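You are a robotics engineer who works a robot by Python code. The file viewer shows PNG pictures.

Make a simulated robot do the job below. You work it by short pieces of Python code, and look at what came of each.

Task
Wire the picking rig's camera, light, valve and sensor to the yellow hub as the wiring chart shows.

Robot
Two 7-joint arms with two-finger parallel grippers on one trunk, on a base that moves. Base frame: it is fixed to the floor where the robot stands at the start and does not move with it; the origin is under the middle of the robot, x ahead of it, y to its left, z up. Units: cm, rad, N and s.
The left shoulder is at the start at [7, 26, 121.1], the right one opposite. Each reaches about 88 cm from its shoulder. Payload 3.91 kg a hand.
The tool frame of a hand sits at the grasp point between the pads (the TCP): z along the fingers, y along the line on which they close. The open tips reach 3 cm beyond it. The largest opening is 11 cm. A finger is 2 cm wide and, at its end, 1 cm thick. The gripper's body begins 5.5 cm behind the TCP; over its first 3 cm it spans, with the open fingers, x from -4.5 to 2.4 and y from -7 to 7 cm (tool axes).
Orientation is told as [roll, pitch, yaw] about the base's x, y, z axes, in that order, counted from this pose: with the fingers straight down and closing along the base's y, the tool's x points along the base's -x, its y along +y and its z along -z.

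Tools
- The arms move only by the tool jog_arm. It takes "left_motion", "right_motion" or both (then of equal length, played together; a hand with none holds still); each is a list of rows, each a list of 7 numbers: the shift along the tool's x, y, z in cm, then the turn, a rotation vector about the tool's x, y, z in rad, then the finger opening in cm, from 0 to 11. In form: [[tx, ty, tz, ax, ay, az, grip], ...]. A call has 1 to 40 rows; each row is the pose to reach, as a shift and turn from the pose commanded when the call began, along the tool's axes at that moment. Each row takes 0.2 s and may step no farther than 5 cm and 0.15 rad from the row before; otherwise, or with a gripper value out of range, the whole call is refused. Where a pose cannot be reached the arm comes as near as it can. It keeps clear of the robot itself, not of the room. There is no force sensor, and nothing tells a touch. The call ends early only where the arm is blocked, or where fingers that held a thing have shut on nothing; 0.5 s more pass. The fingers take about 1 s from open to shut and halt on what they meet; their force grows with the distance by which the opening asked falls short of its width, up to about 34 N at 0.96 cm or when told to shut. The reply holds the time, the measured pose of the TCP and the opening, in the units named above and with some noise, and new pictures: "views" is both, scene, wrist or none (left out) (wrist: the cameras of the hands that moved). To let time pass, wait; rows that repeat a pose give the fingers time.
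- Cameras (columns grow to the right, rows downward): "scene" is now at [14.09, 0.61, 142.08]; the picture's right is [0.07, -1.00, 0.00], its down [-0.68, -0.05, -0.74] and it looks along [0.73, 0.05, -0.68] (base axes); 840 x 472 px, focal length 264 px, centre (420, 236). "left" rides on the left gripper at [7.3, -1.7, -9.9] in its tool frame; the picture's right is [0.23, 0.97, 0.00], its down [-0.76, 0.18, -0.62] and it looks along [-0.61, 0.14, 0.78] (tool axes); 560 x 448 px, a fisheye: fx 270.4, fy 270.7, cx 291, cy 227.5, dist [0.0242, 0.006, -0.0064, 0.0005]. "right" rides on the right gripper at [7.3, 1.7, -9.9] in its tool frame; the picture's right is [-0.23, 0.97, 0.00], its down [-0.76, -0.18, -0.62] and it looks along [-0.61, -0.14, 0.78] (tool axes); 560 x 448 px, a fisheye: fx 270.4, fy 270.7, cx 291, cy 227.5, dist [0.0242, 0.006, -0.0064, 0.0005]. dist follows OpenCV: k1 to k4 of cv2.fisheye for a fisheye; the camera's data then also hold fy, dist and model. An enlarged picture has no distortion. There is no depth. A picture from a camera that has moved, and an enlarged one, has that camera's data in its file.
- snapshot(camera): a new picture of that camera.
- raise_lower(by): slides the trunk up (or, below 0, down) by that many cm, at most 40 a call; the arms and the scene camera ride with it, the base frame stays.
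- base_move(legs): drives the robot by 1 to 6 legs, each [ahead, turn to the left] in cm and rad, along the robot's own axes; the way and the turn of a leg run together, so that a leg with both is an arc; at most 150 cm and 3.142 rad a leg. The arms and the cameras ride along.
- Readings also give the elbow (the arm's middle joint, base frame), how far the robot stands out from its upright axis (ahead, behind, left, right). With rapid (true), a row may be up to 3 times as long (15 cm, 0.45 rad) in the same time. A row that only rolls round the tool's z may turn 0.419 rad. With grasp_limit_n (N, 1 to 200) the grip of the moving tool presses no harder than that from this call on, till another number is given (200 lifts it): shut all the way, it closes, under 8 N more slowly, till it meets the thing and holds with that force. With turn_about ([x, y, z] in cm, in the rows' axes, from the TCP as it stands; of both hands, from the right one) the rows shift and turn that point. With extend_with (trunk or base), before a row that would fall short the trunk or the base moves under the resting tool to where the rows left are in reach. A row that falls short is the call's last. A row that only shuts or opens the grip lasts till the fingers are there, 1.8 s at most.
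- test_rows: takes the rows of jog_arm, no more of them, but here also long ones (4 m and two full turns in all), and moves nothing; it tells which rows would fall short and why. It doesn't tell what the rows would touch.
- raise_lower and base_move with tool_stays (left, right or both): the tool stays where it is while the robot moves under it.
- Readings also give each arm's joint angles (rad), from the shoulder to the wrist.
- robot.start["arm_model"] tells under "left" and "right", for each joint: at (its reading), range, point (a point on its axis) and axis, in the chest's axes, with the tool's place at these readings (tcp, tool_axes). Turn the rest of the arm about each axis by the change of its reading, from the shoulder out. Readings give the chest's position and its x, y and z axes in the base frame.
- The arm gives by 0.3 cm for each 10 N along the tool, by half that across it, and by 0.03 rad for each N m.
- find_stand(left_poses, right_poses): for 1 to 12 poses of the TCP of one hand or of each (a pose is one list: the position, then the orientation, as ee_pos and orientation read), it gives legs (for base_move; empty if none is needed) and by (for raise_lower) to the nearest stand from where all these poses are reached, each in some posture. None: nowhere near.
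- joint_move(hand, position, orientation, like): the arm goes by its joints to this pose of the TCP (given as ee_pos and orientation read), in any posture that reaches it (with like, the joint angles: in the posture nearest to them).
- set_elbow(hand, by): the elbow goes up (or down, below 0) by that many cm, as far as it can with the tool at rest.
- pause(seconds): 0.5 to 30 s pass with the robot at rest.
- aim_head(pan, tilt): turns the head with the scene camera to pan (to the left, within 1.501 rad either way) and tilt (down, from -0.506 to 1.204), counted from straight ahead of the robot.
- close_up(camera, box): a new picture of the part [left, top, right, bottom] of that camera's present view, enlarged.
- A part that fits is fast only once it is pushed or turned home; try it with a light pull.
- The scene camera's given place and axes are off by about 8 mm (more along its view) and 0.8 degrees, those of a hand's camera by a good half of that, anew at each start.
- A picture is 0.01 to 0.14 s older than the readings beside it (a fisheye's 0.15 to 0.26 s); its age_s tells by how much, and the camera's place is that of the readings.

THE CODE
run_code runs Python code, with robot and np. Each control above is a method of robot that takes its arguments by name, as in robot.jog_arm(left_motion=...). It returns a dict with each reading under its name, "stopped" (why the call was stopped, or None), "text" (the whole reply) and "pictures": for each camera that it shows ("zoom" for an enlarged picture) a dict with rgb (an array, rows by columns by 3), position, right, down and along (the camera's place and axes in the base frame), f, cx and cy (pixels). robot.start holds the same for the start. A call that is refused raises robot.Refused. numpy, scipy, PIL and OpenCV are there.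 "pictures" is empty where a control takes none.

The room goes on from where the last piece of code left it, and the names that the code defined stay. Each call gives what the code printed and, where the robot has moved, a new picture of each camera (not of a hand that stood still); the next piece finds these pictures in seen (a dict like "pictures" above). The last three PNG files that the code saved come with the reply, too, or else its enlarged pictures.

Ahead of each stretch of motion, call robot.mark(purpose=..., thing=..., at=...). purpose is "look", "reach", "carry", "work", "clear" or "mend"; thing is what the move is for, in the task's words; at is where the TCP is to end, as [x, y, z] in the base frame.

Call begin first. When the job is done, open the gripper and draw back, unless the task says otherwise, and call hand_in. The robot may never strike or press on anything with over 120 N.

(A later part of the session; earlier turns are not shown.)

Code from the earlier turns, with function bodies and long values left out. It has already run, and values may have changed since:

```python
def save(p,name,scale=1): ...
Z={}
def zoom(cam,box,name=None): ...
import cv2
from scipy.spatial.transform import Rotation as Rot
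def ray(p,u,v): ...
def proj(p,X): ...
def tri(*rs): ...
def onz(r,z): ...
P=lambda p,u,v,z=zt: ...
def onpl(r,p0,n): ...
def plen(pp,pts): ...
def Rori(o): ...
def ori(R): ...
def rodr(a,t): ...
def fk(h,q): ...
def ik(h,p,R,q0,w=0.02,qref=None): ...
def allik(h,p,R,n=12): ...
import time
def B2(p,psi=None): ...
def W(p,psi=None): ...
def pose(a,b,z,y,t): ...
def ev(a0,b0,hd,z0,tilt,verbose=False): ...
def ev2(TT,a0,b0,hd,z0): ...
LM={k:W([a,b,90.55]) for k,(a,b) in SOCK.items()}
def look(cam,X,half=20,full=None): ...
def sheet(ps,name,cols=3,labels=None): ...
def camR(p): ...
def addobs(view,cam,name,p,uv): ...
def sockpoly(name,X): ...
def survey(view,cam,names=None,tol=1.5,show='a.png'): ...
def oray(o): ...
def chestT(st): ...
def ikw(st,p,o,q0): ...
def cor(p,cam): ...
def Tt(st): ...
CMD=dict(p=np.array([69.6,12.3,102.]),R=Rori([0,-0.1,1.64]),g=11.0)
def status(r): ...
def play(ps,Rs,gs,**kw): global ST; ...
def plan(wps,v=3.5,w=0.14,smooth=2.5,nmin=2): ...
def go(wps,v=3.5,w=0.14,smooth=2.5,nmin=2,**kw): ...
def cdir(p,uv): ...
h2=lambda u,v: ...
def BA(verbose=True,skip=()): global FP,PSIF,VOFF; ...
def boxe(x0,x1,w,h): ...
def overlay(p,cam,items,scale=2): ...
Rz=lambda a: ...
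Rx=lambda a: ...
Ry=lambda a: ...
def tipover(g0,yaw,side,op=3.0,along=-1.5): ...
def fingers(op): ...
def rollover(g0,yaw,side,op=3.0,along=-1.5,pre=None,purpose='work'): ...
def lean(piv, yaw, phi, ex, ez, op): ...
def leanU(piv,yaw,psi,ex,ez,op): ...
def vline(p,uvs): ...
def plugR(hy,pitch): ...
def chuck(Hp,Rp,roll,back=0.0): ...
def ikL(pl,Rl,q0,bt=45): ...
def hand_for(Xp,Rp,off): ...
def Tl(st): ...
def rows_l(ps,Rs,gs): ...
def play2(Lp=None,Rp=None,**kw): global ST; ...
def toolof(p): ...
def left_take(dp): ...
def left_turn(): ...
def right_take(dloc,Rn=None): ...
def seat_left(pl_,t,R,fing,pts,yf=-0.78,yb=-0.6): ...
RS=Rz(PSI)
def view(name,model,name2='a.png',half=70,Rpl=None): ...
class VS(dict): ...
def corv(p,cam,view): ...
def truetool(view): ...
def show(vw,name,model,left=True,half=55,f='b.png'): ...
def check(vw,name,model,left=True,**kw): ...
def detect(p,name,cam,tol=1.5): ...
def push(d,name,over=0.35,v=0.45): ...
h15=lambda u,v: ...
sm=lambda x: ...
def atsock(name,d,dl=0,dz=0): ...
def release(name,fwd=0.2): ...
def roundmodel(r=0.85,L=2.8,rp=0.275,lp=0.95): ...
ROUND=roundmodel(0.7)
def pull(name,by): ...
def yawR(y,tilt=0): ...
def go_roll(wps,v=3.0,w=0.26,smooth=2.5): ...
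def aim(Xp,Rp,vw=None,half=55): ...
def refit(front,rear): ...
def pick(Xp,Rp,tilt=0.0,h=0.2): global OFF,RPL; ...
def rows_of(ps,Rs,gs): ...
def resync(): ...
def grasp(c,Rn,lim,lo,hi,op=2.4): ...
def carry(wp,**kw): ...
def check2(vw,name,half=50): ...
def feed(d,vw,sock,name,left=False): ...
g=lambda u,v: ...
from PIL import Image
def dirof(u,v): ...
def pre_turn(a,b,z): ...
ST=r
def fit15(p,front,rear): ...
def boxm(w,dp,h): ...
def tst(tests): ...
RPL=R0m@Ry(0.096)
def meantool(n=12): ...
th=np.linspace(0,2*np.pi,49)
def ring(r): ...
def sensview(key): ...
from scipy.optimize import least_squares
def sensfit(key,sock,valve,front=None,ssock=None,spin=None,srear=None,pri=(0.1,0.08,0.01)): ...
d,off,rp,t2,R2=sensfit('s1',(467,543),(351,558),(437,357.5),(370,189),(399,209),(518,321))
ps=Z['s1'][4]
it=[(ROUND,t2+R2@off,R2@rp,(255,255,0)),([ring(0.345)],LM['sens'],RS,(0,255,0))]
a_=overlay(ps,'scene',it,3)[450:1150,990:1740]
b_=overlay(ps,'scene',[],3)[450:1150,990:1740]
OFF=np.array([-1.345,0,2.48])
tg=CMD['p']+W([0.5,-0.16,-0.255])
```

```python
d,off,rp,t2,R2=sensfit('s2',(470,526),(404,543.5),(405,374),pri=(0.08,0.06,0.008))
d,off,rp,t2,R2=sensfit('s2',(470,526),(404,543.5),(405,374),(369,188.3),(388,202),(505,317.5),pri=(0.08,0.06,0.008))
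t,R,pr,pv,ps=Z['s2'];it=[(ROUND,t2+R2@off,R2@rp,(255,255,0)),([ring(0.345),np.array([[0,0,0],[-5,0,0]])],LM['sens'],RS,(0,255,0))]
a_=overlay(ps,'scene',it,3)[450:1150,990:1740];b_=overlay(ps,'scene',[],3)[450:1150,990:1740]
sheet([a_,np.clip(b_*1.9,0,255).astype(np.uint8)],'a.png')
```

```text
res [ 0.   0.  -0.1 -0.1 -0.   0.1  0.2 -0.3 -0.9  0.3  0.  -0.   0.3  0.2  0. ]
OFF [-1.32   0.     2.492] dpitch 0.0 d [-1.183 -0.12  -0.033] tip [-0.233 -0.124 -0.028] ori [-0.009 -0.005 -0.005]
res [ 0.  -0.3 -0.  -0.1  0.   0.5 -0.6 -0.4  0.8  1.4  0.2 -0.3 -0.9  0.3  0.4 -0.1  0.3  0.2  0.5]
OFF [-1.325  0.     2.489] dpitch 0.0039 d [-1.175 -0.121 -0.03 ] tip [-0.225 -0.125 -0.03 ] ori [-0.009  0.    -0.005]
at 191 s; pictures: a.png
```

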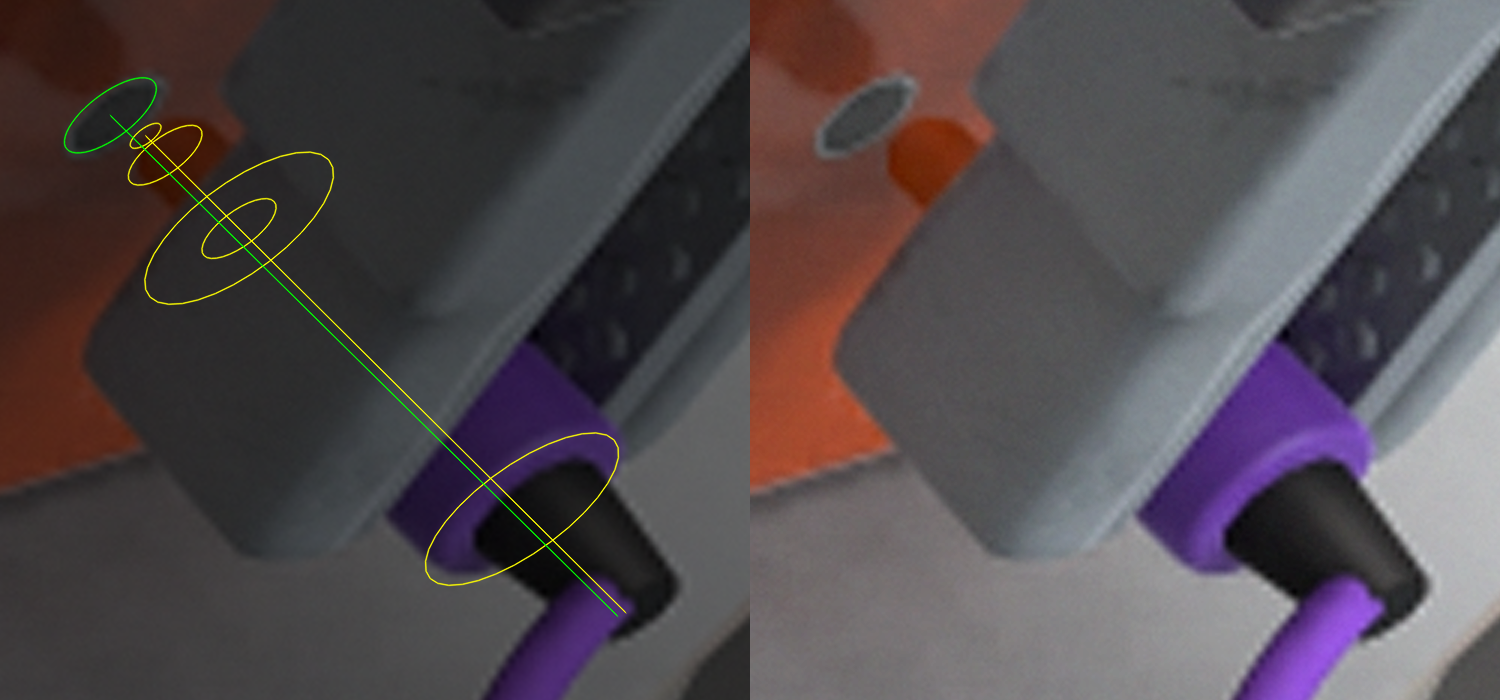

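```python
OFF=np.array([-1.322,0,2.49])
p0=CMD['p']+W([0,0.11,0.01]);tg=p0+W([0.78,0,0])
robot.mark(purpose='work',thing='purple plug into the sensor',at=[float(x) for x in tg+W([0.45,0,0])])
go([(p0+W([0.1,0,0]),None,0),(tg,None,0)],v=0.35,smooth=1.0)
time.sleep(0.6)
sensview('s3')
```

```text
stopped None | t 191.7 | bench tcp [ 84.086 -67.255  92.01 ] ori [-0.007 -0.1   -0.003] | err [-0.291  0.085  0.288] [-7.   4.  -0.1] | grip 1.26 | q [1.47, 1.674, -2.108, 1.129, -0.881, 0.264, 1.548] chest [30.36, 9.68, 131.38]
sd [0. 0. 0.]
by reading d [-0.636  0.117  0.094]
at 192 s; pictures: scene, right, a.png, b.png
```

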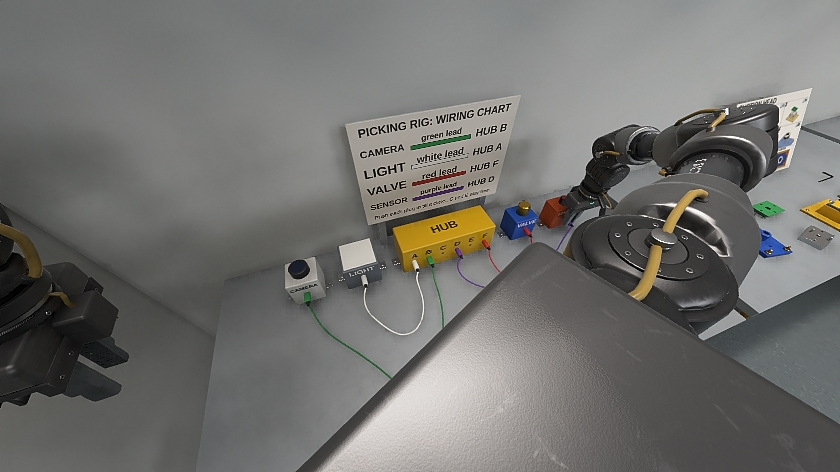

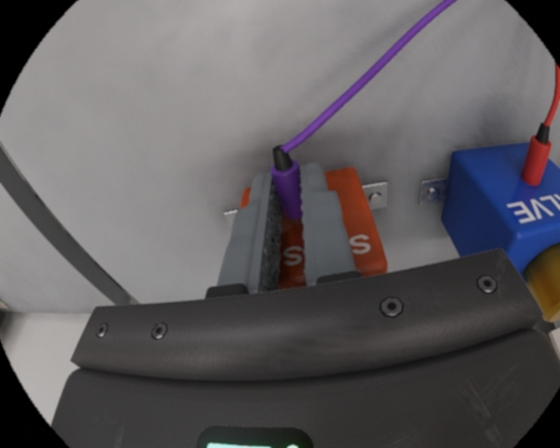

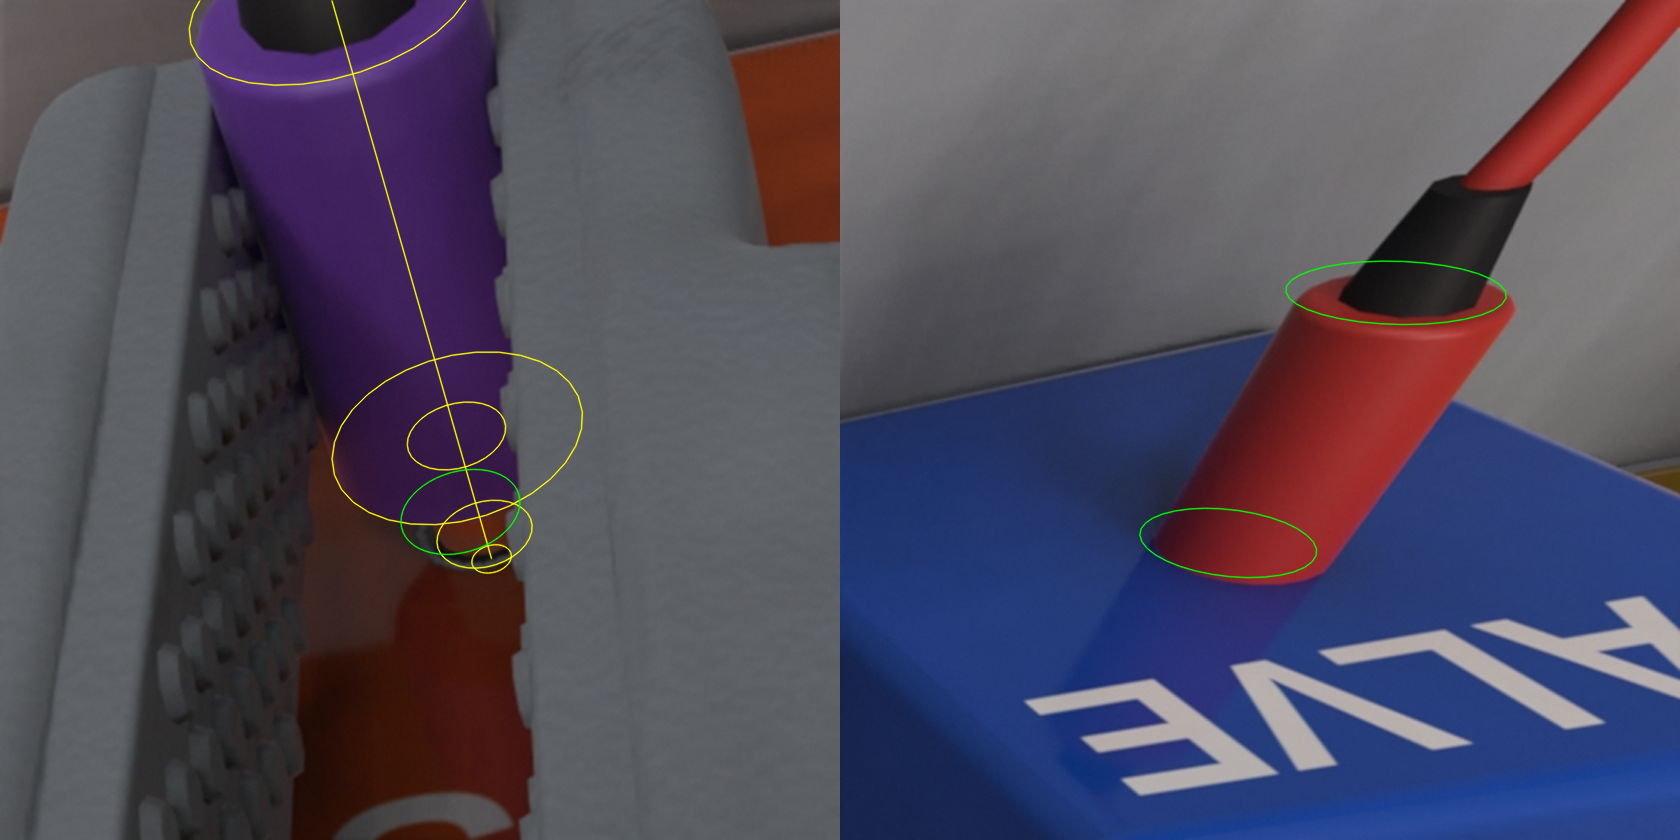

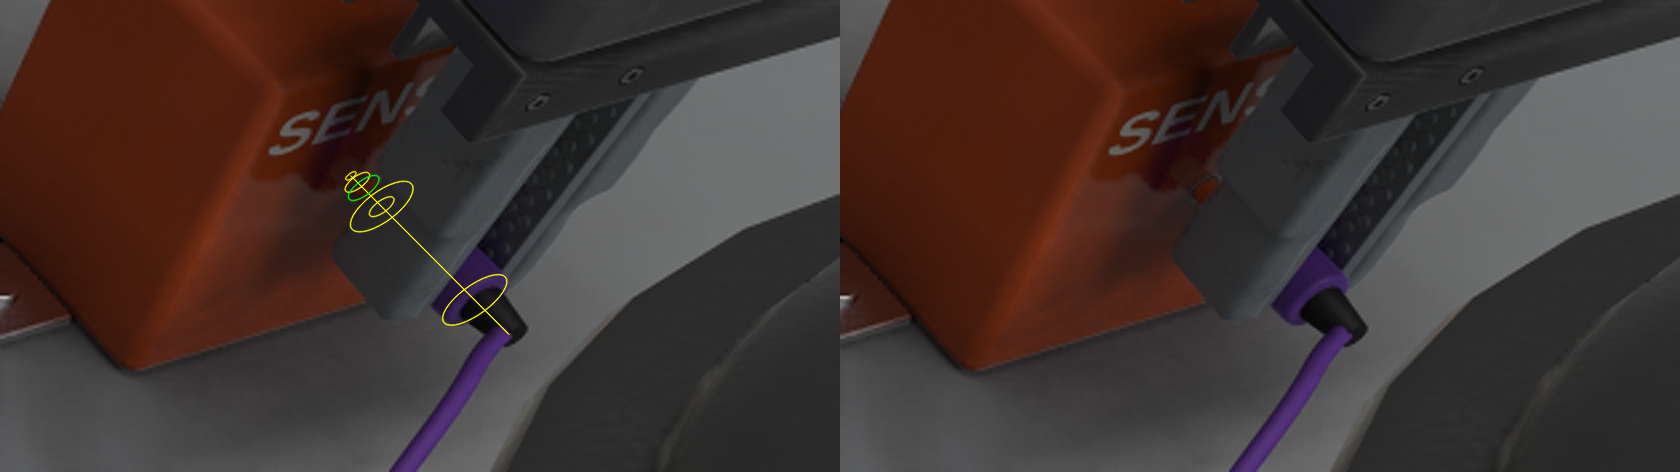

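```python
d,*_=sensfit('s3',(474,527),(400,549),(456,432),pri=(0.05,0.04,0.008))
go([(CMD['p']+W([1.4,0,0]),None,0)],v=0.4,smooth=1.5)
time.sleep(0.5)
sensview('s4')
```

```text
res [-0.   0.  -0.  -0.1 -0.3  0.1 -0.1 -0.4 -0.6  0.2  0.  -0.1  0.2  0.3  0. ]
OFF [-1.311  0.     2.5  ] dpitch 0.0 d [-0.683  0.046 -0.032] tip [ 0.267  0.04  -0.028] ori [-0.009 -0.004 -0.006]
stopped None | t 193.0 | bench tcp [ 84.7  -67.35  92.09] ori [ 0.    -0.084 -0.006] | err [-1.076 -0.009  0.368] [ 0.1 20.  -2.4] | grip 1.26 | q [1.456, 1.627, -2.121, 1.065, -0.888, 0.314, 1.545] chest [30.21, 9.73, 131.26]
sd [0. 0. 0.]
by reading d [ 0.057 -0.028 -0.037]
at 193 s; pictures: scene, right, a.png, b.png
```

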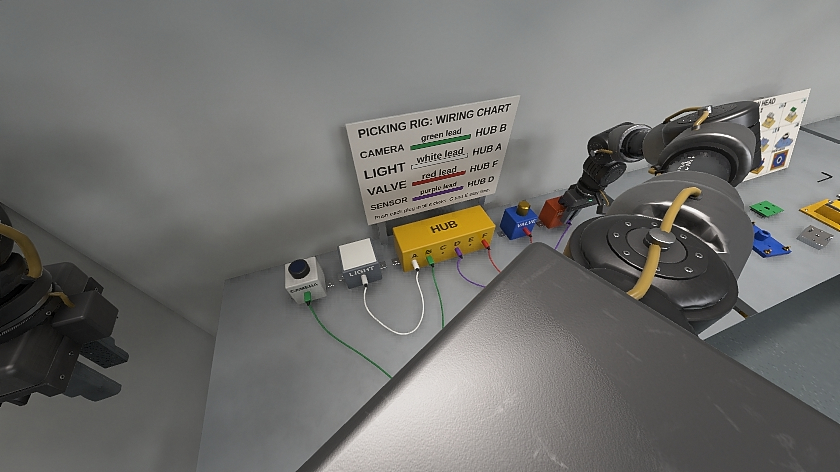

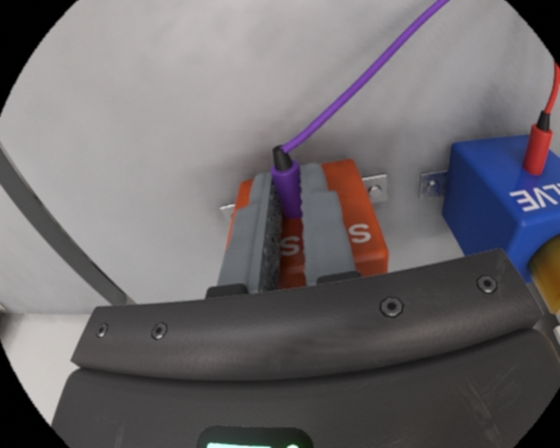

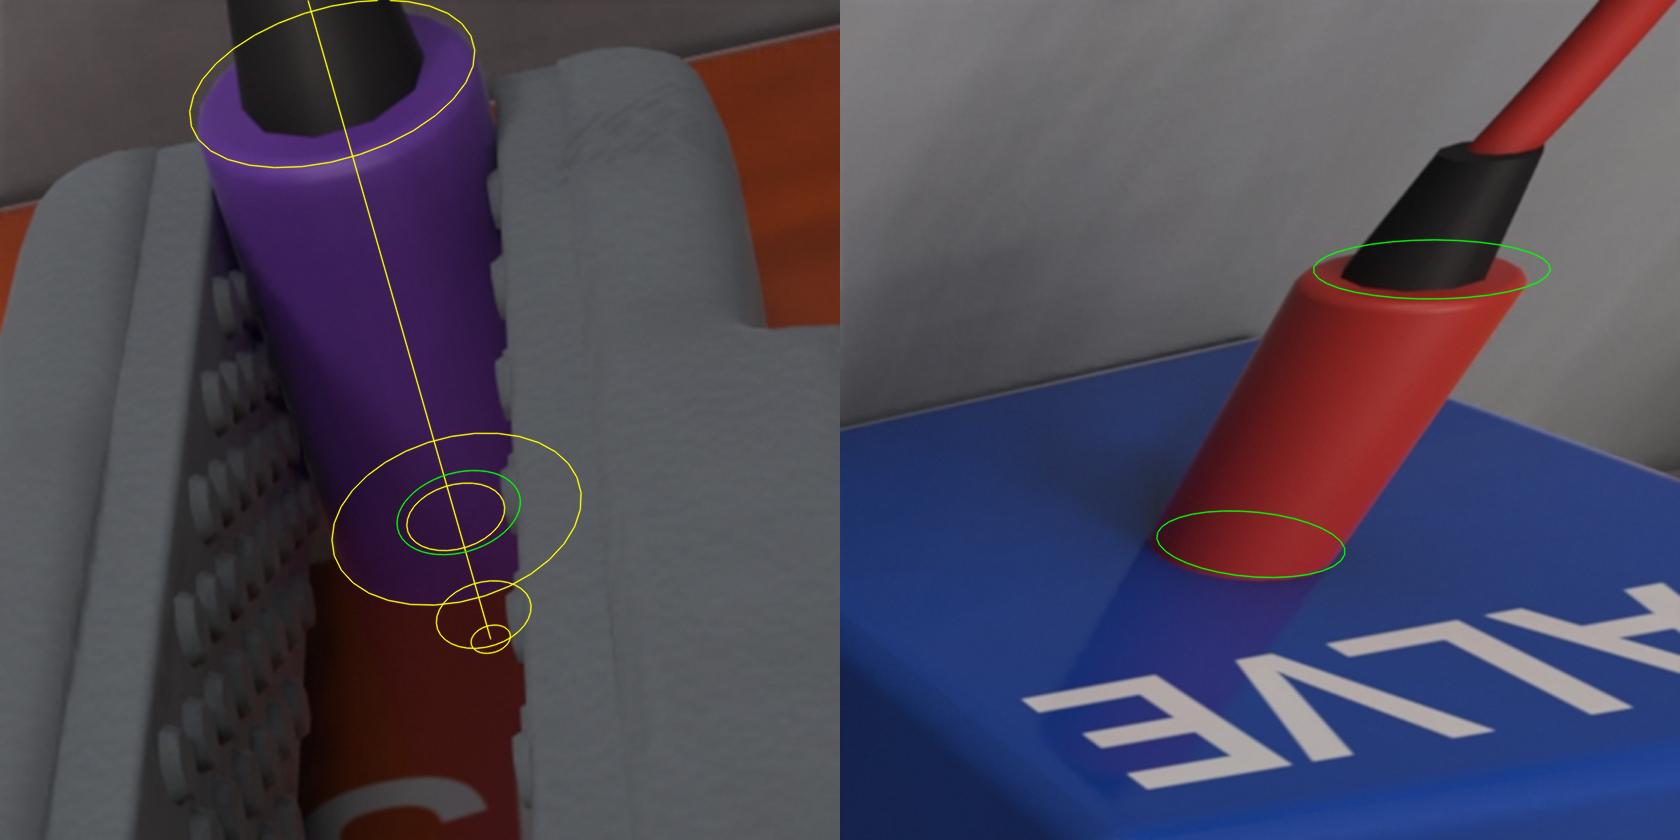

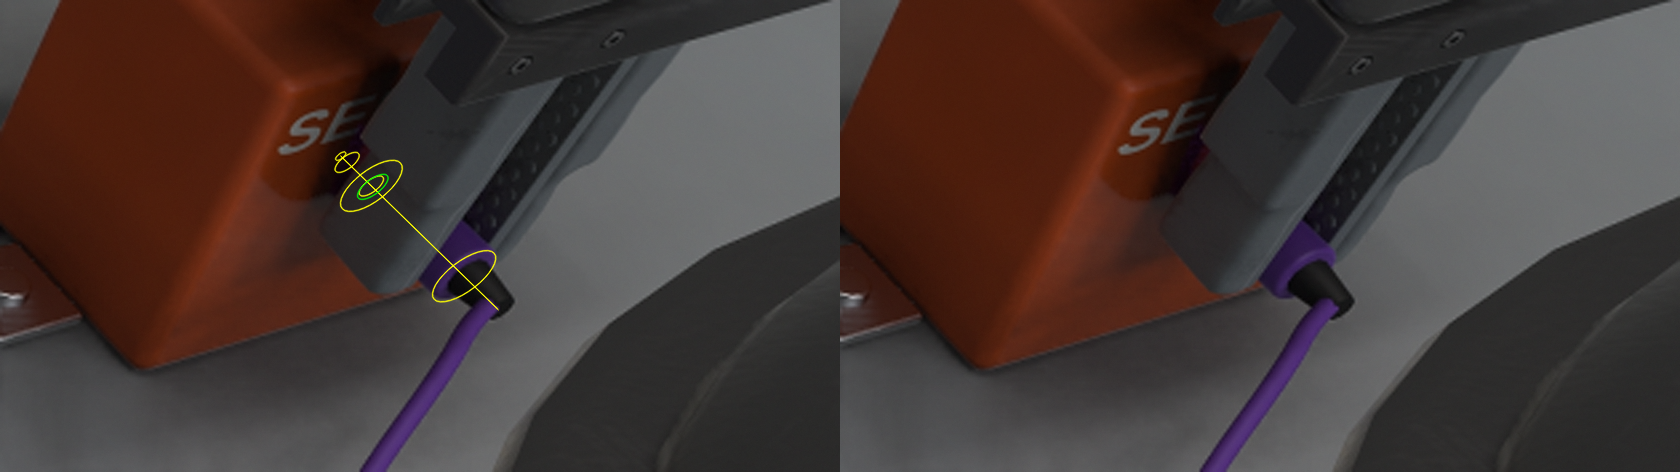

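```python
bx=[250,185,330,265]
za=robot.close_up(camera='right',box=bx)['pictures']['zoom']['rgb'].copy()
pull('purple plug in the sensor',1.25)
time.sleep(0.5)
sensview('s5')
zb=robot.close_up(camera='right',box=bx)['pictures']['zoom']['rgb'].copy()
sheet([cv2.resize(np.clip(z*1.6,0,255).astype(np.uint8),None,fx=1.5,fy=1.5) for z in (za,zb)],'c.png')
```

```text
stopped None | t 194.1 | bench tcp [ 84.752 -67.326  91.99 ] ori [-0.006 -0.105 -0.007] | err [0.225 0.015 0.268] [-6. -1. -4.] | grip 1.26 | q [1.459, 1.662, -2.103, 1.114, -0.874, 0.276, 1.552] chest [30.54, 9.72, 131.43]
sd [0. 0. 0.]
by reading d [0.11  0.008 0.1  ]
at 194 s; pictures: scene, a.png, b.png, c.png
```

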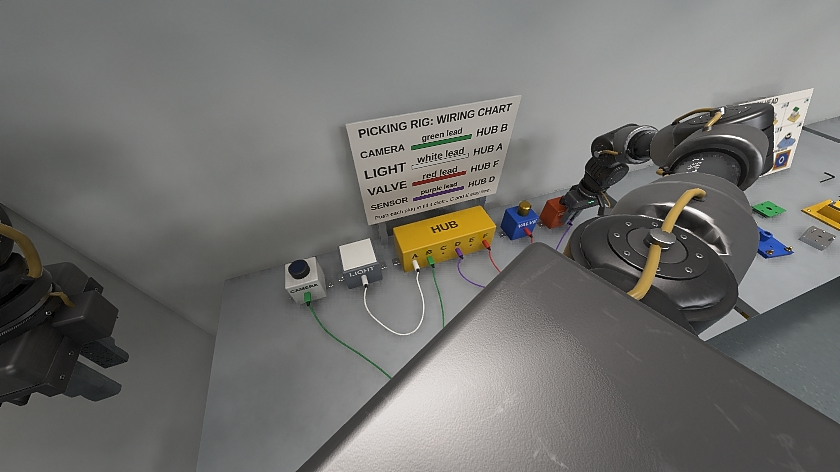

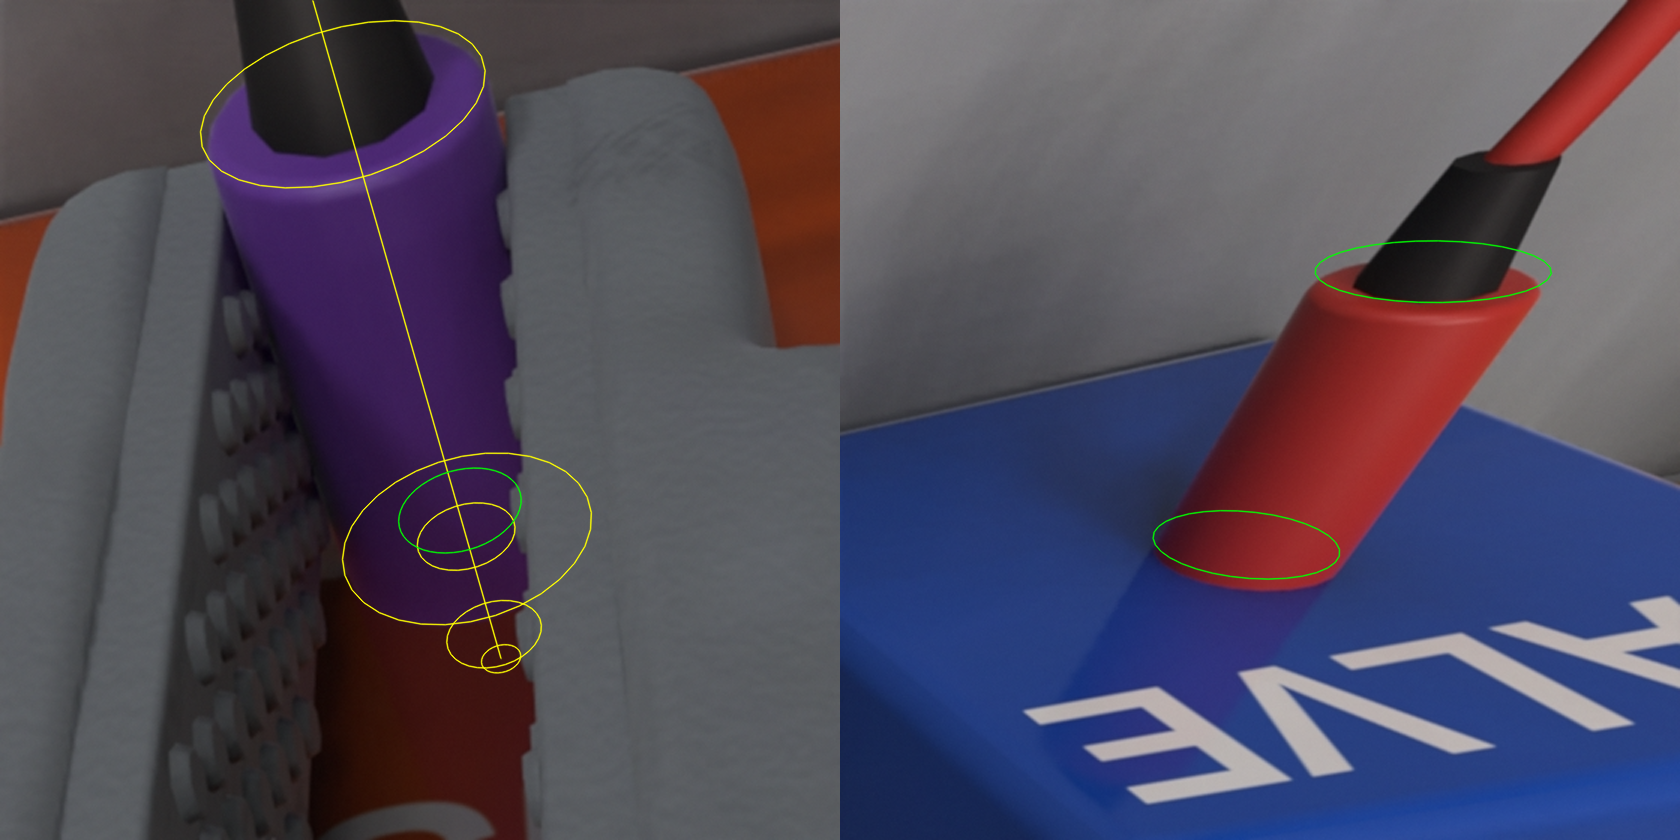

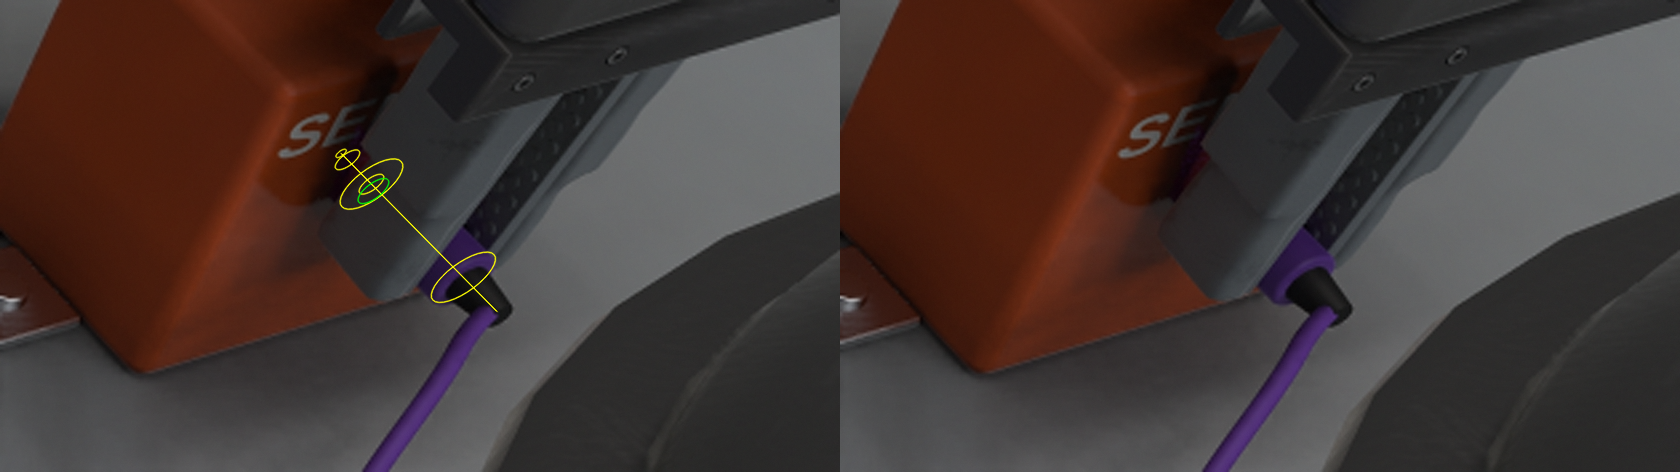

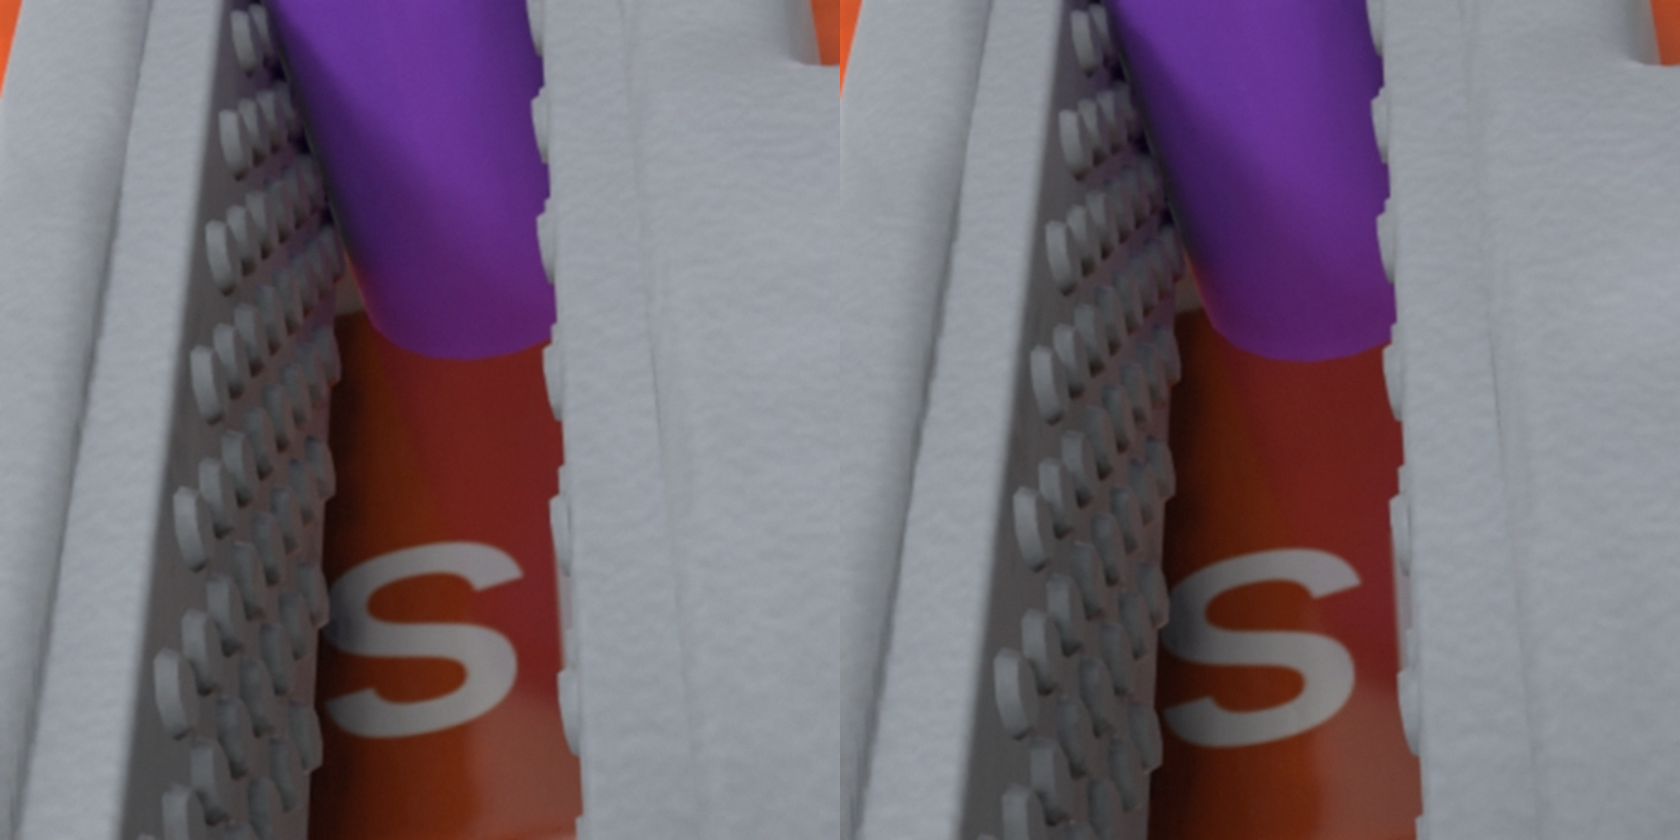

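```python
p0=CMD['p']+W([0.25,0,0])
wp=[(p0+W([-0.9,0,3.6]),CMD['R'],3.0),(W([81.5,-66,100.5]),yawR(0.0,0.06),4.5),(W([75,-60,110]),yawR(0.0,0.0),8.0)]
t_=tst(wp);print(t_);assert t_.startswith('every')
p0=release('purple plug in the sensor',0.25)
robot.mark(purpose='clear',thing='purple plug in the sensor',at=[float(x) for x in wp[-1][0]])
carry(wp,v=3)
time.sleep(1.0)
tl=[]
sc=cor(robot.snapshot(camera='scene')['pictures']['scene'],'scene')
for nm,X,hf in [('cam',(LM['cam']+LM['light'])/2,62),('hub',(LM['A']+LM['F'])/2,62),('vs',(LM['valve']+LM['sens'])/2,45)]:
    tl.append(look('scene',X+W([-1,0,0]),hf,sc)['rgb'].copy())
sheet(tl,'a.png',2)
pr=robot.snapshot(camera='right')['pictures']['right'];Image.fromarray(pr['rgb']).resize((1120,896),Image.LANCZOS).save('b.png')
```

```text
every row is in reach
stopped None | t 195.0 | bench tcp [ 84.85  -67.202  91.86 ] ori [-0.002 -0.097 -0.009] | err [0.073 0.139 0.138] [-2.   7.  -5.6] | grip 2.96 | q [1.456, 1.649, -2.107, 1.101, -0.874, 0.286, 1.555] chest [30.51, 9.68, 131.43]
11 every row is in reach
stopped None | t 197.7 | bench tcp [ 75.095 -59.894 110.11 ] ori [-0.002  0.004 -0.002] | err [0.095 0.106 0.11 ] [-2.   4.  -2.4] | grip 7.83 | q [0.944, 2.061, -1.183, 1.785, -1.339, 0.236, 1.791] chest [30.55, 9.72, 131.47]
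at 198 s; pictures: scene, right, a.png, b.png
```

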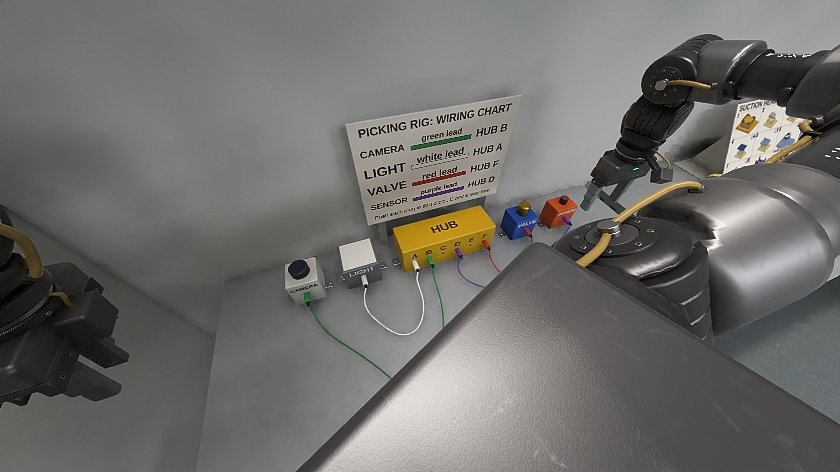

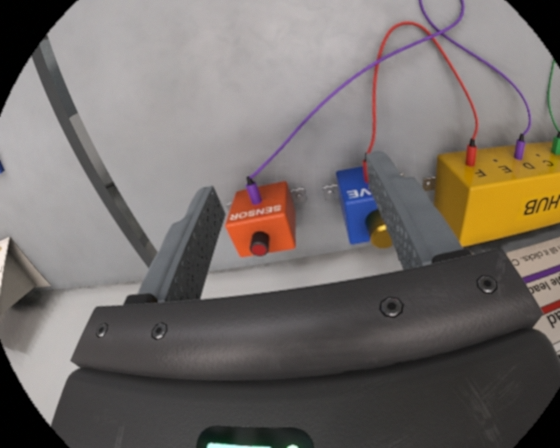

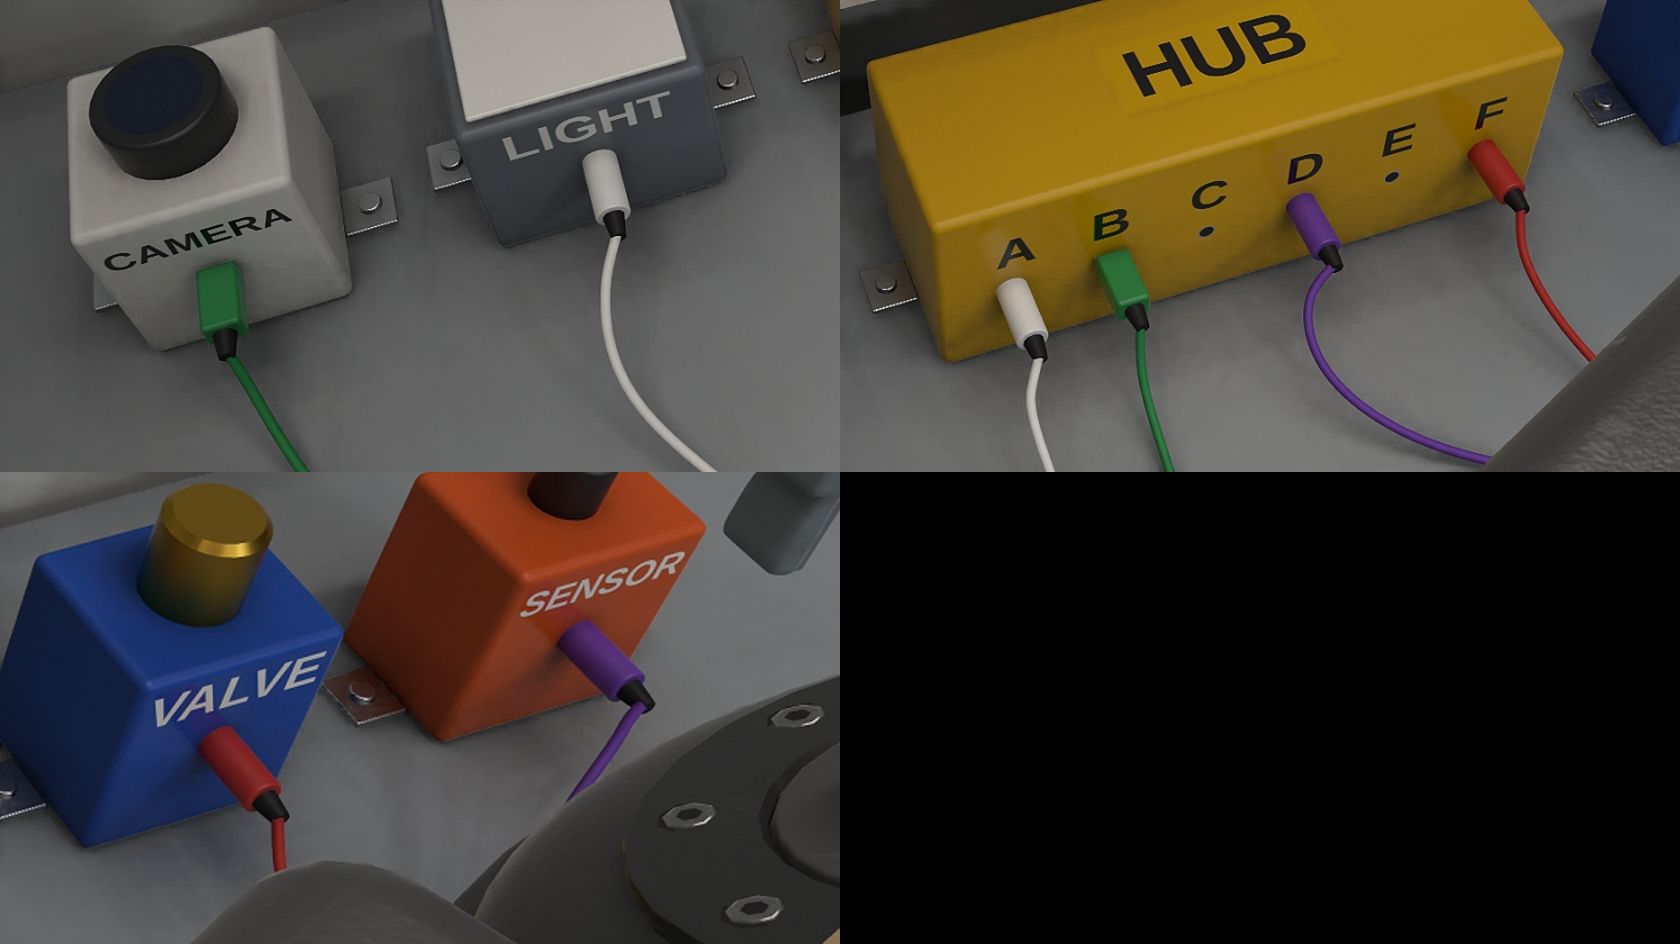

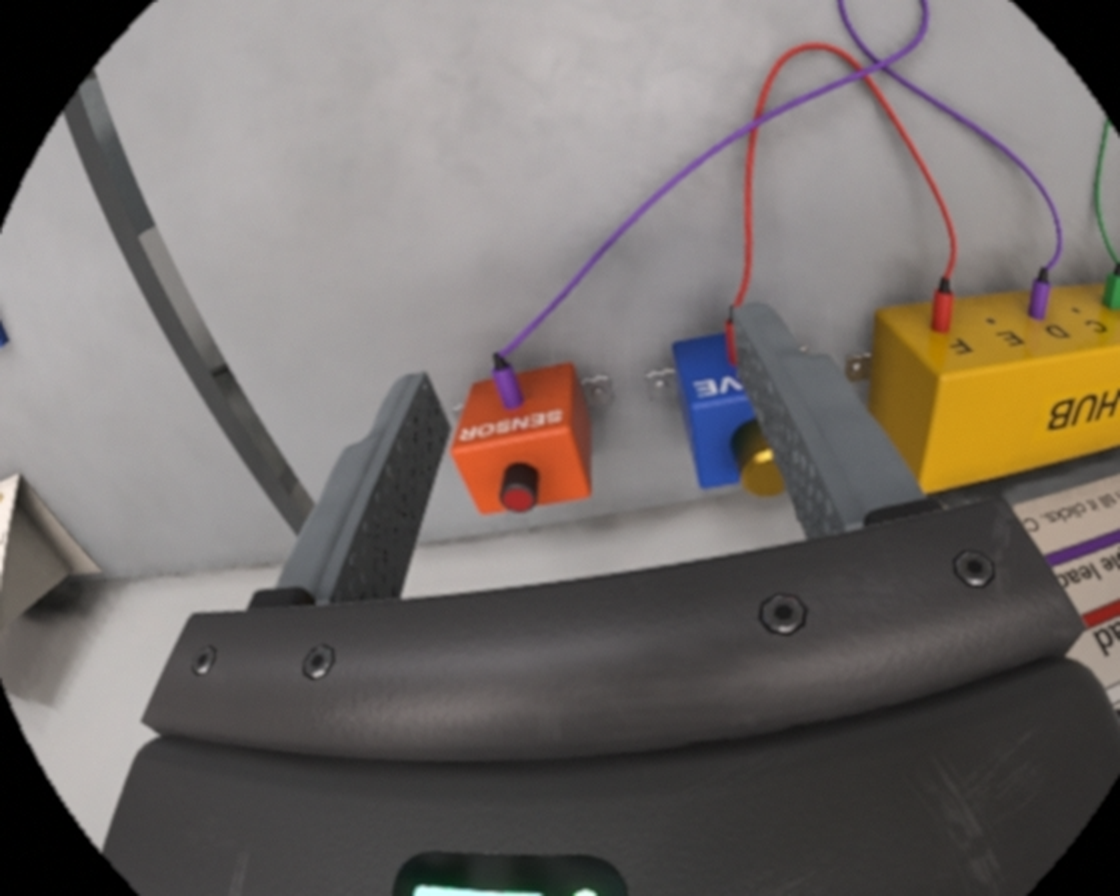

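```python
print(survey('v50','scene',names=['C','E'],tol=0.7,show=None));BA(False)
sc=corv(robot.snapshot(camera='scene')['pictures']['scene'],'scene','v50')
tl=[];names=['cam','light','A','B','D','F','valve','sens']
for nm in names:
    p=corv(look('scene',LM[nm]+W([-1.5,0,0]),22,sc),'scene','v50')
    it=[] if nm in('cam','B') else [(ROUND[:2],LM[nm],RS,(255,255,0))]
    tl.append(overlay(p,'scene',it,1)[26:446,210:630].copy())
sheet(tl,'a.png',4,names)
tl=[look('right',LM[nm]+W([-1,0,0]),22)['rgb'].copy() for nm in ('sens','F','D')]+[look('left',LM['cam']+W([-1,0,0]),20)['rgb'].copy()]
sheet([cv2.resize(t,(420,420)) for t in tl],'b.png',4)
Image.fromarray(robot.close_up(camera='scene',box=[310,90,560,230])['pictures']['zoom']['rgb']).save('c.png')
print(ST['text'])
```

```text
['C 0.08', 'E 0.09']
psi 0.3477 rms 0.3 worst [('v12', 'right', 'C', 1.3), ('v3', 'right', 'B', 1.2), ('v5', 'right', 'B', 1.2)]
right cal [-0.005  0.005  0.804] [-3.822 -2.734 -2.385] sd [0.018 0.068 0.079] [1.526 0.958 0.927] finger [0.983 0.119 2.885] [0.013 0.018 0.11 ] 0.91 B [ 86.267 -19.581  89.653]
time_s: 197.7
left_ee_pos: [49.63, 47.2, 121.99]
left_orientation: [-0.03, 0.172, -1.105]
left_gripper_width: 2.59
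left_joint angles: [2.559, 0.127, -2.244, 2.206, -0.815, 0.581, 1.606]
left_elbow: [32.42, 50.55, 161.94]
right_ee_pos: [91.0, -30.75, 110.11]
right_orientation: [-0.002, 0.004, 0.345]
right_gripper_width: 7.83
right_joint angles: [0.944, 2.061, -1.183, 1.785, -1.339, 0.236, 1.791]
right_elbow: [68.97, -37.5, 141.28]
right joints allow a turn about the tool's z of: [1.222, -5.061]
trunk travel left (down, up): [-82.3, 11.7]
robot x, y, heading: [30.75, 10.15, 0.752]
stands out: [45.6, 28.4, 36.5, 77.1]
chest position: [30.55, 9.72, 131.47]
chest axes: [[0.7266, 0.6871, -0.0003], [-0.6871, 0.7266, 0.0002], [0.0004, 0.0, 1.0]]
head pan, tilt: [-0.75, 0.85]
at 198 s; pictures: a.png, b.png, c.png
```

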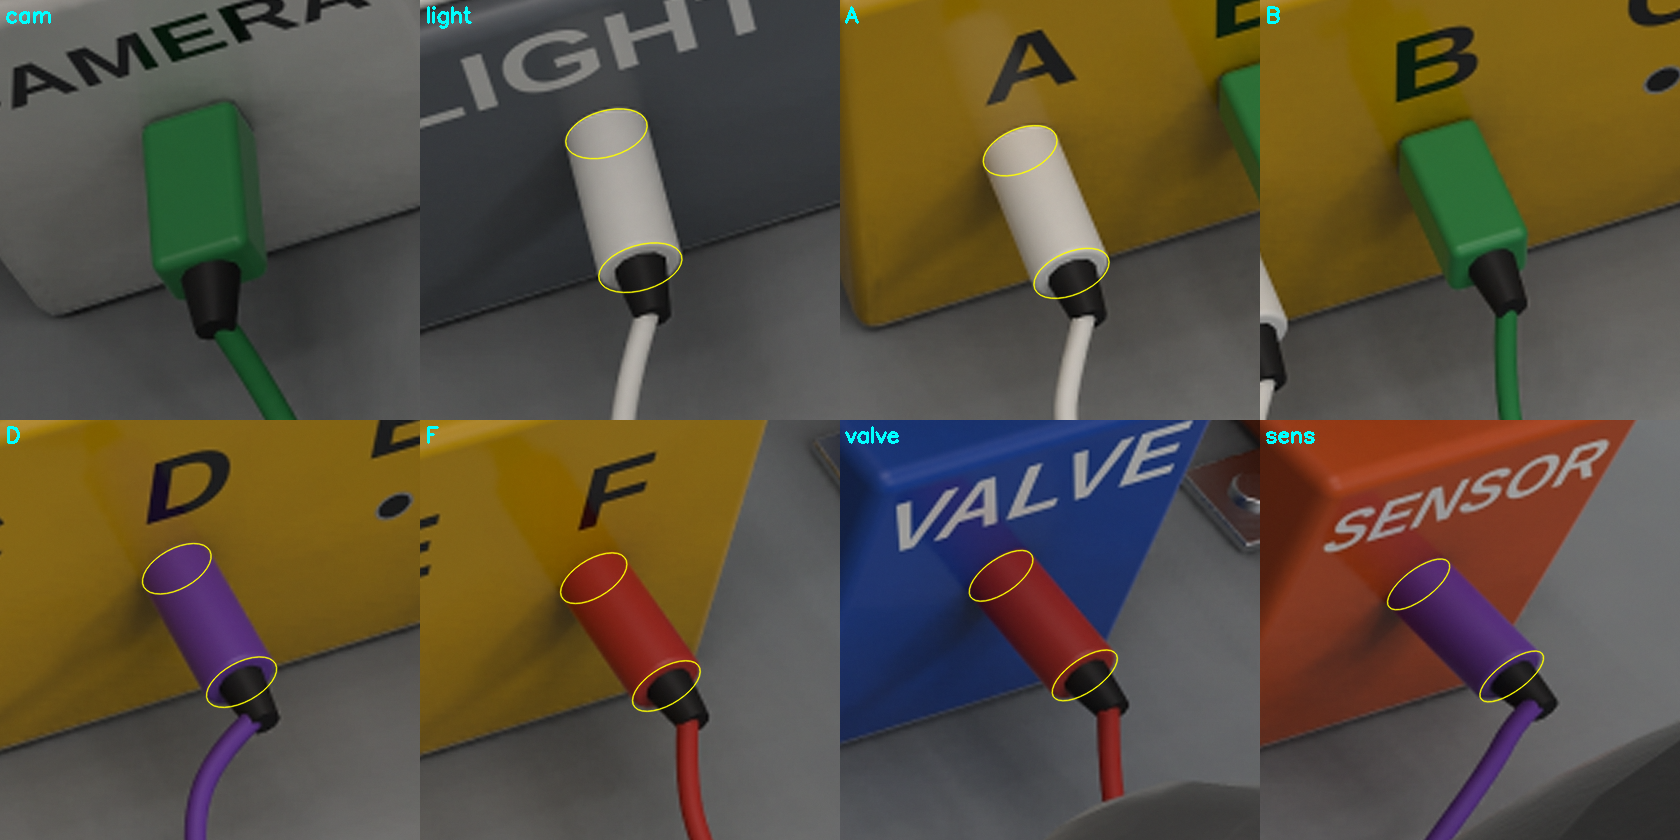

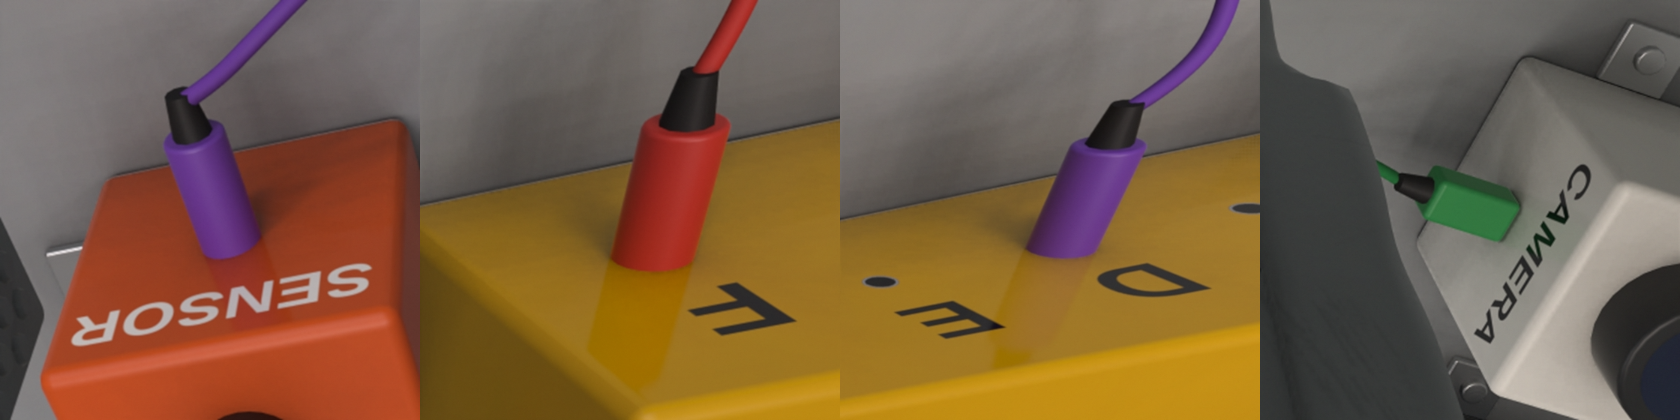

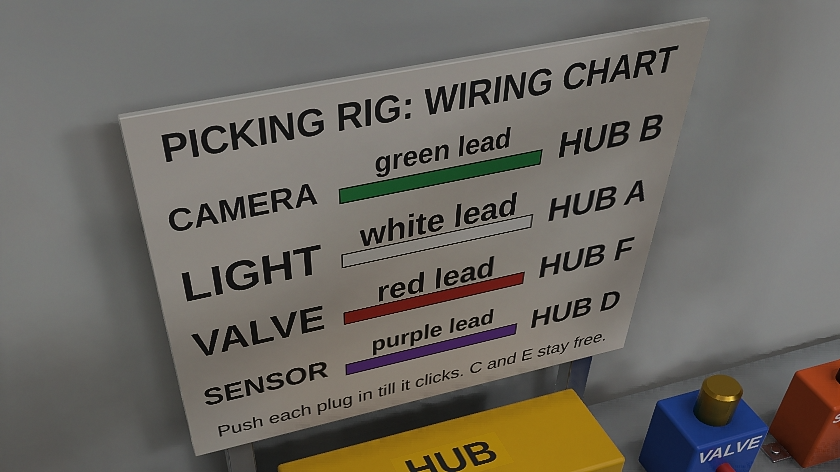

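Request:
hand_in()

```text
Handed in.
```

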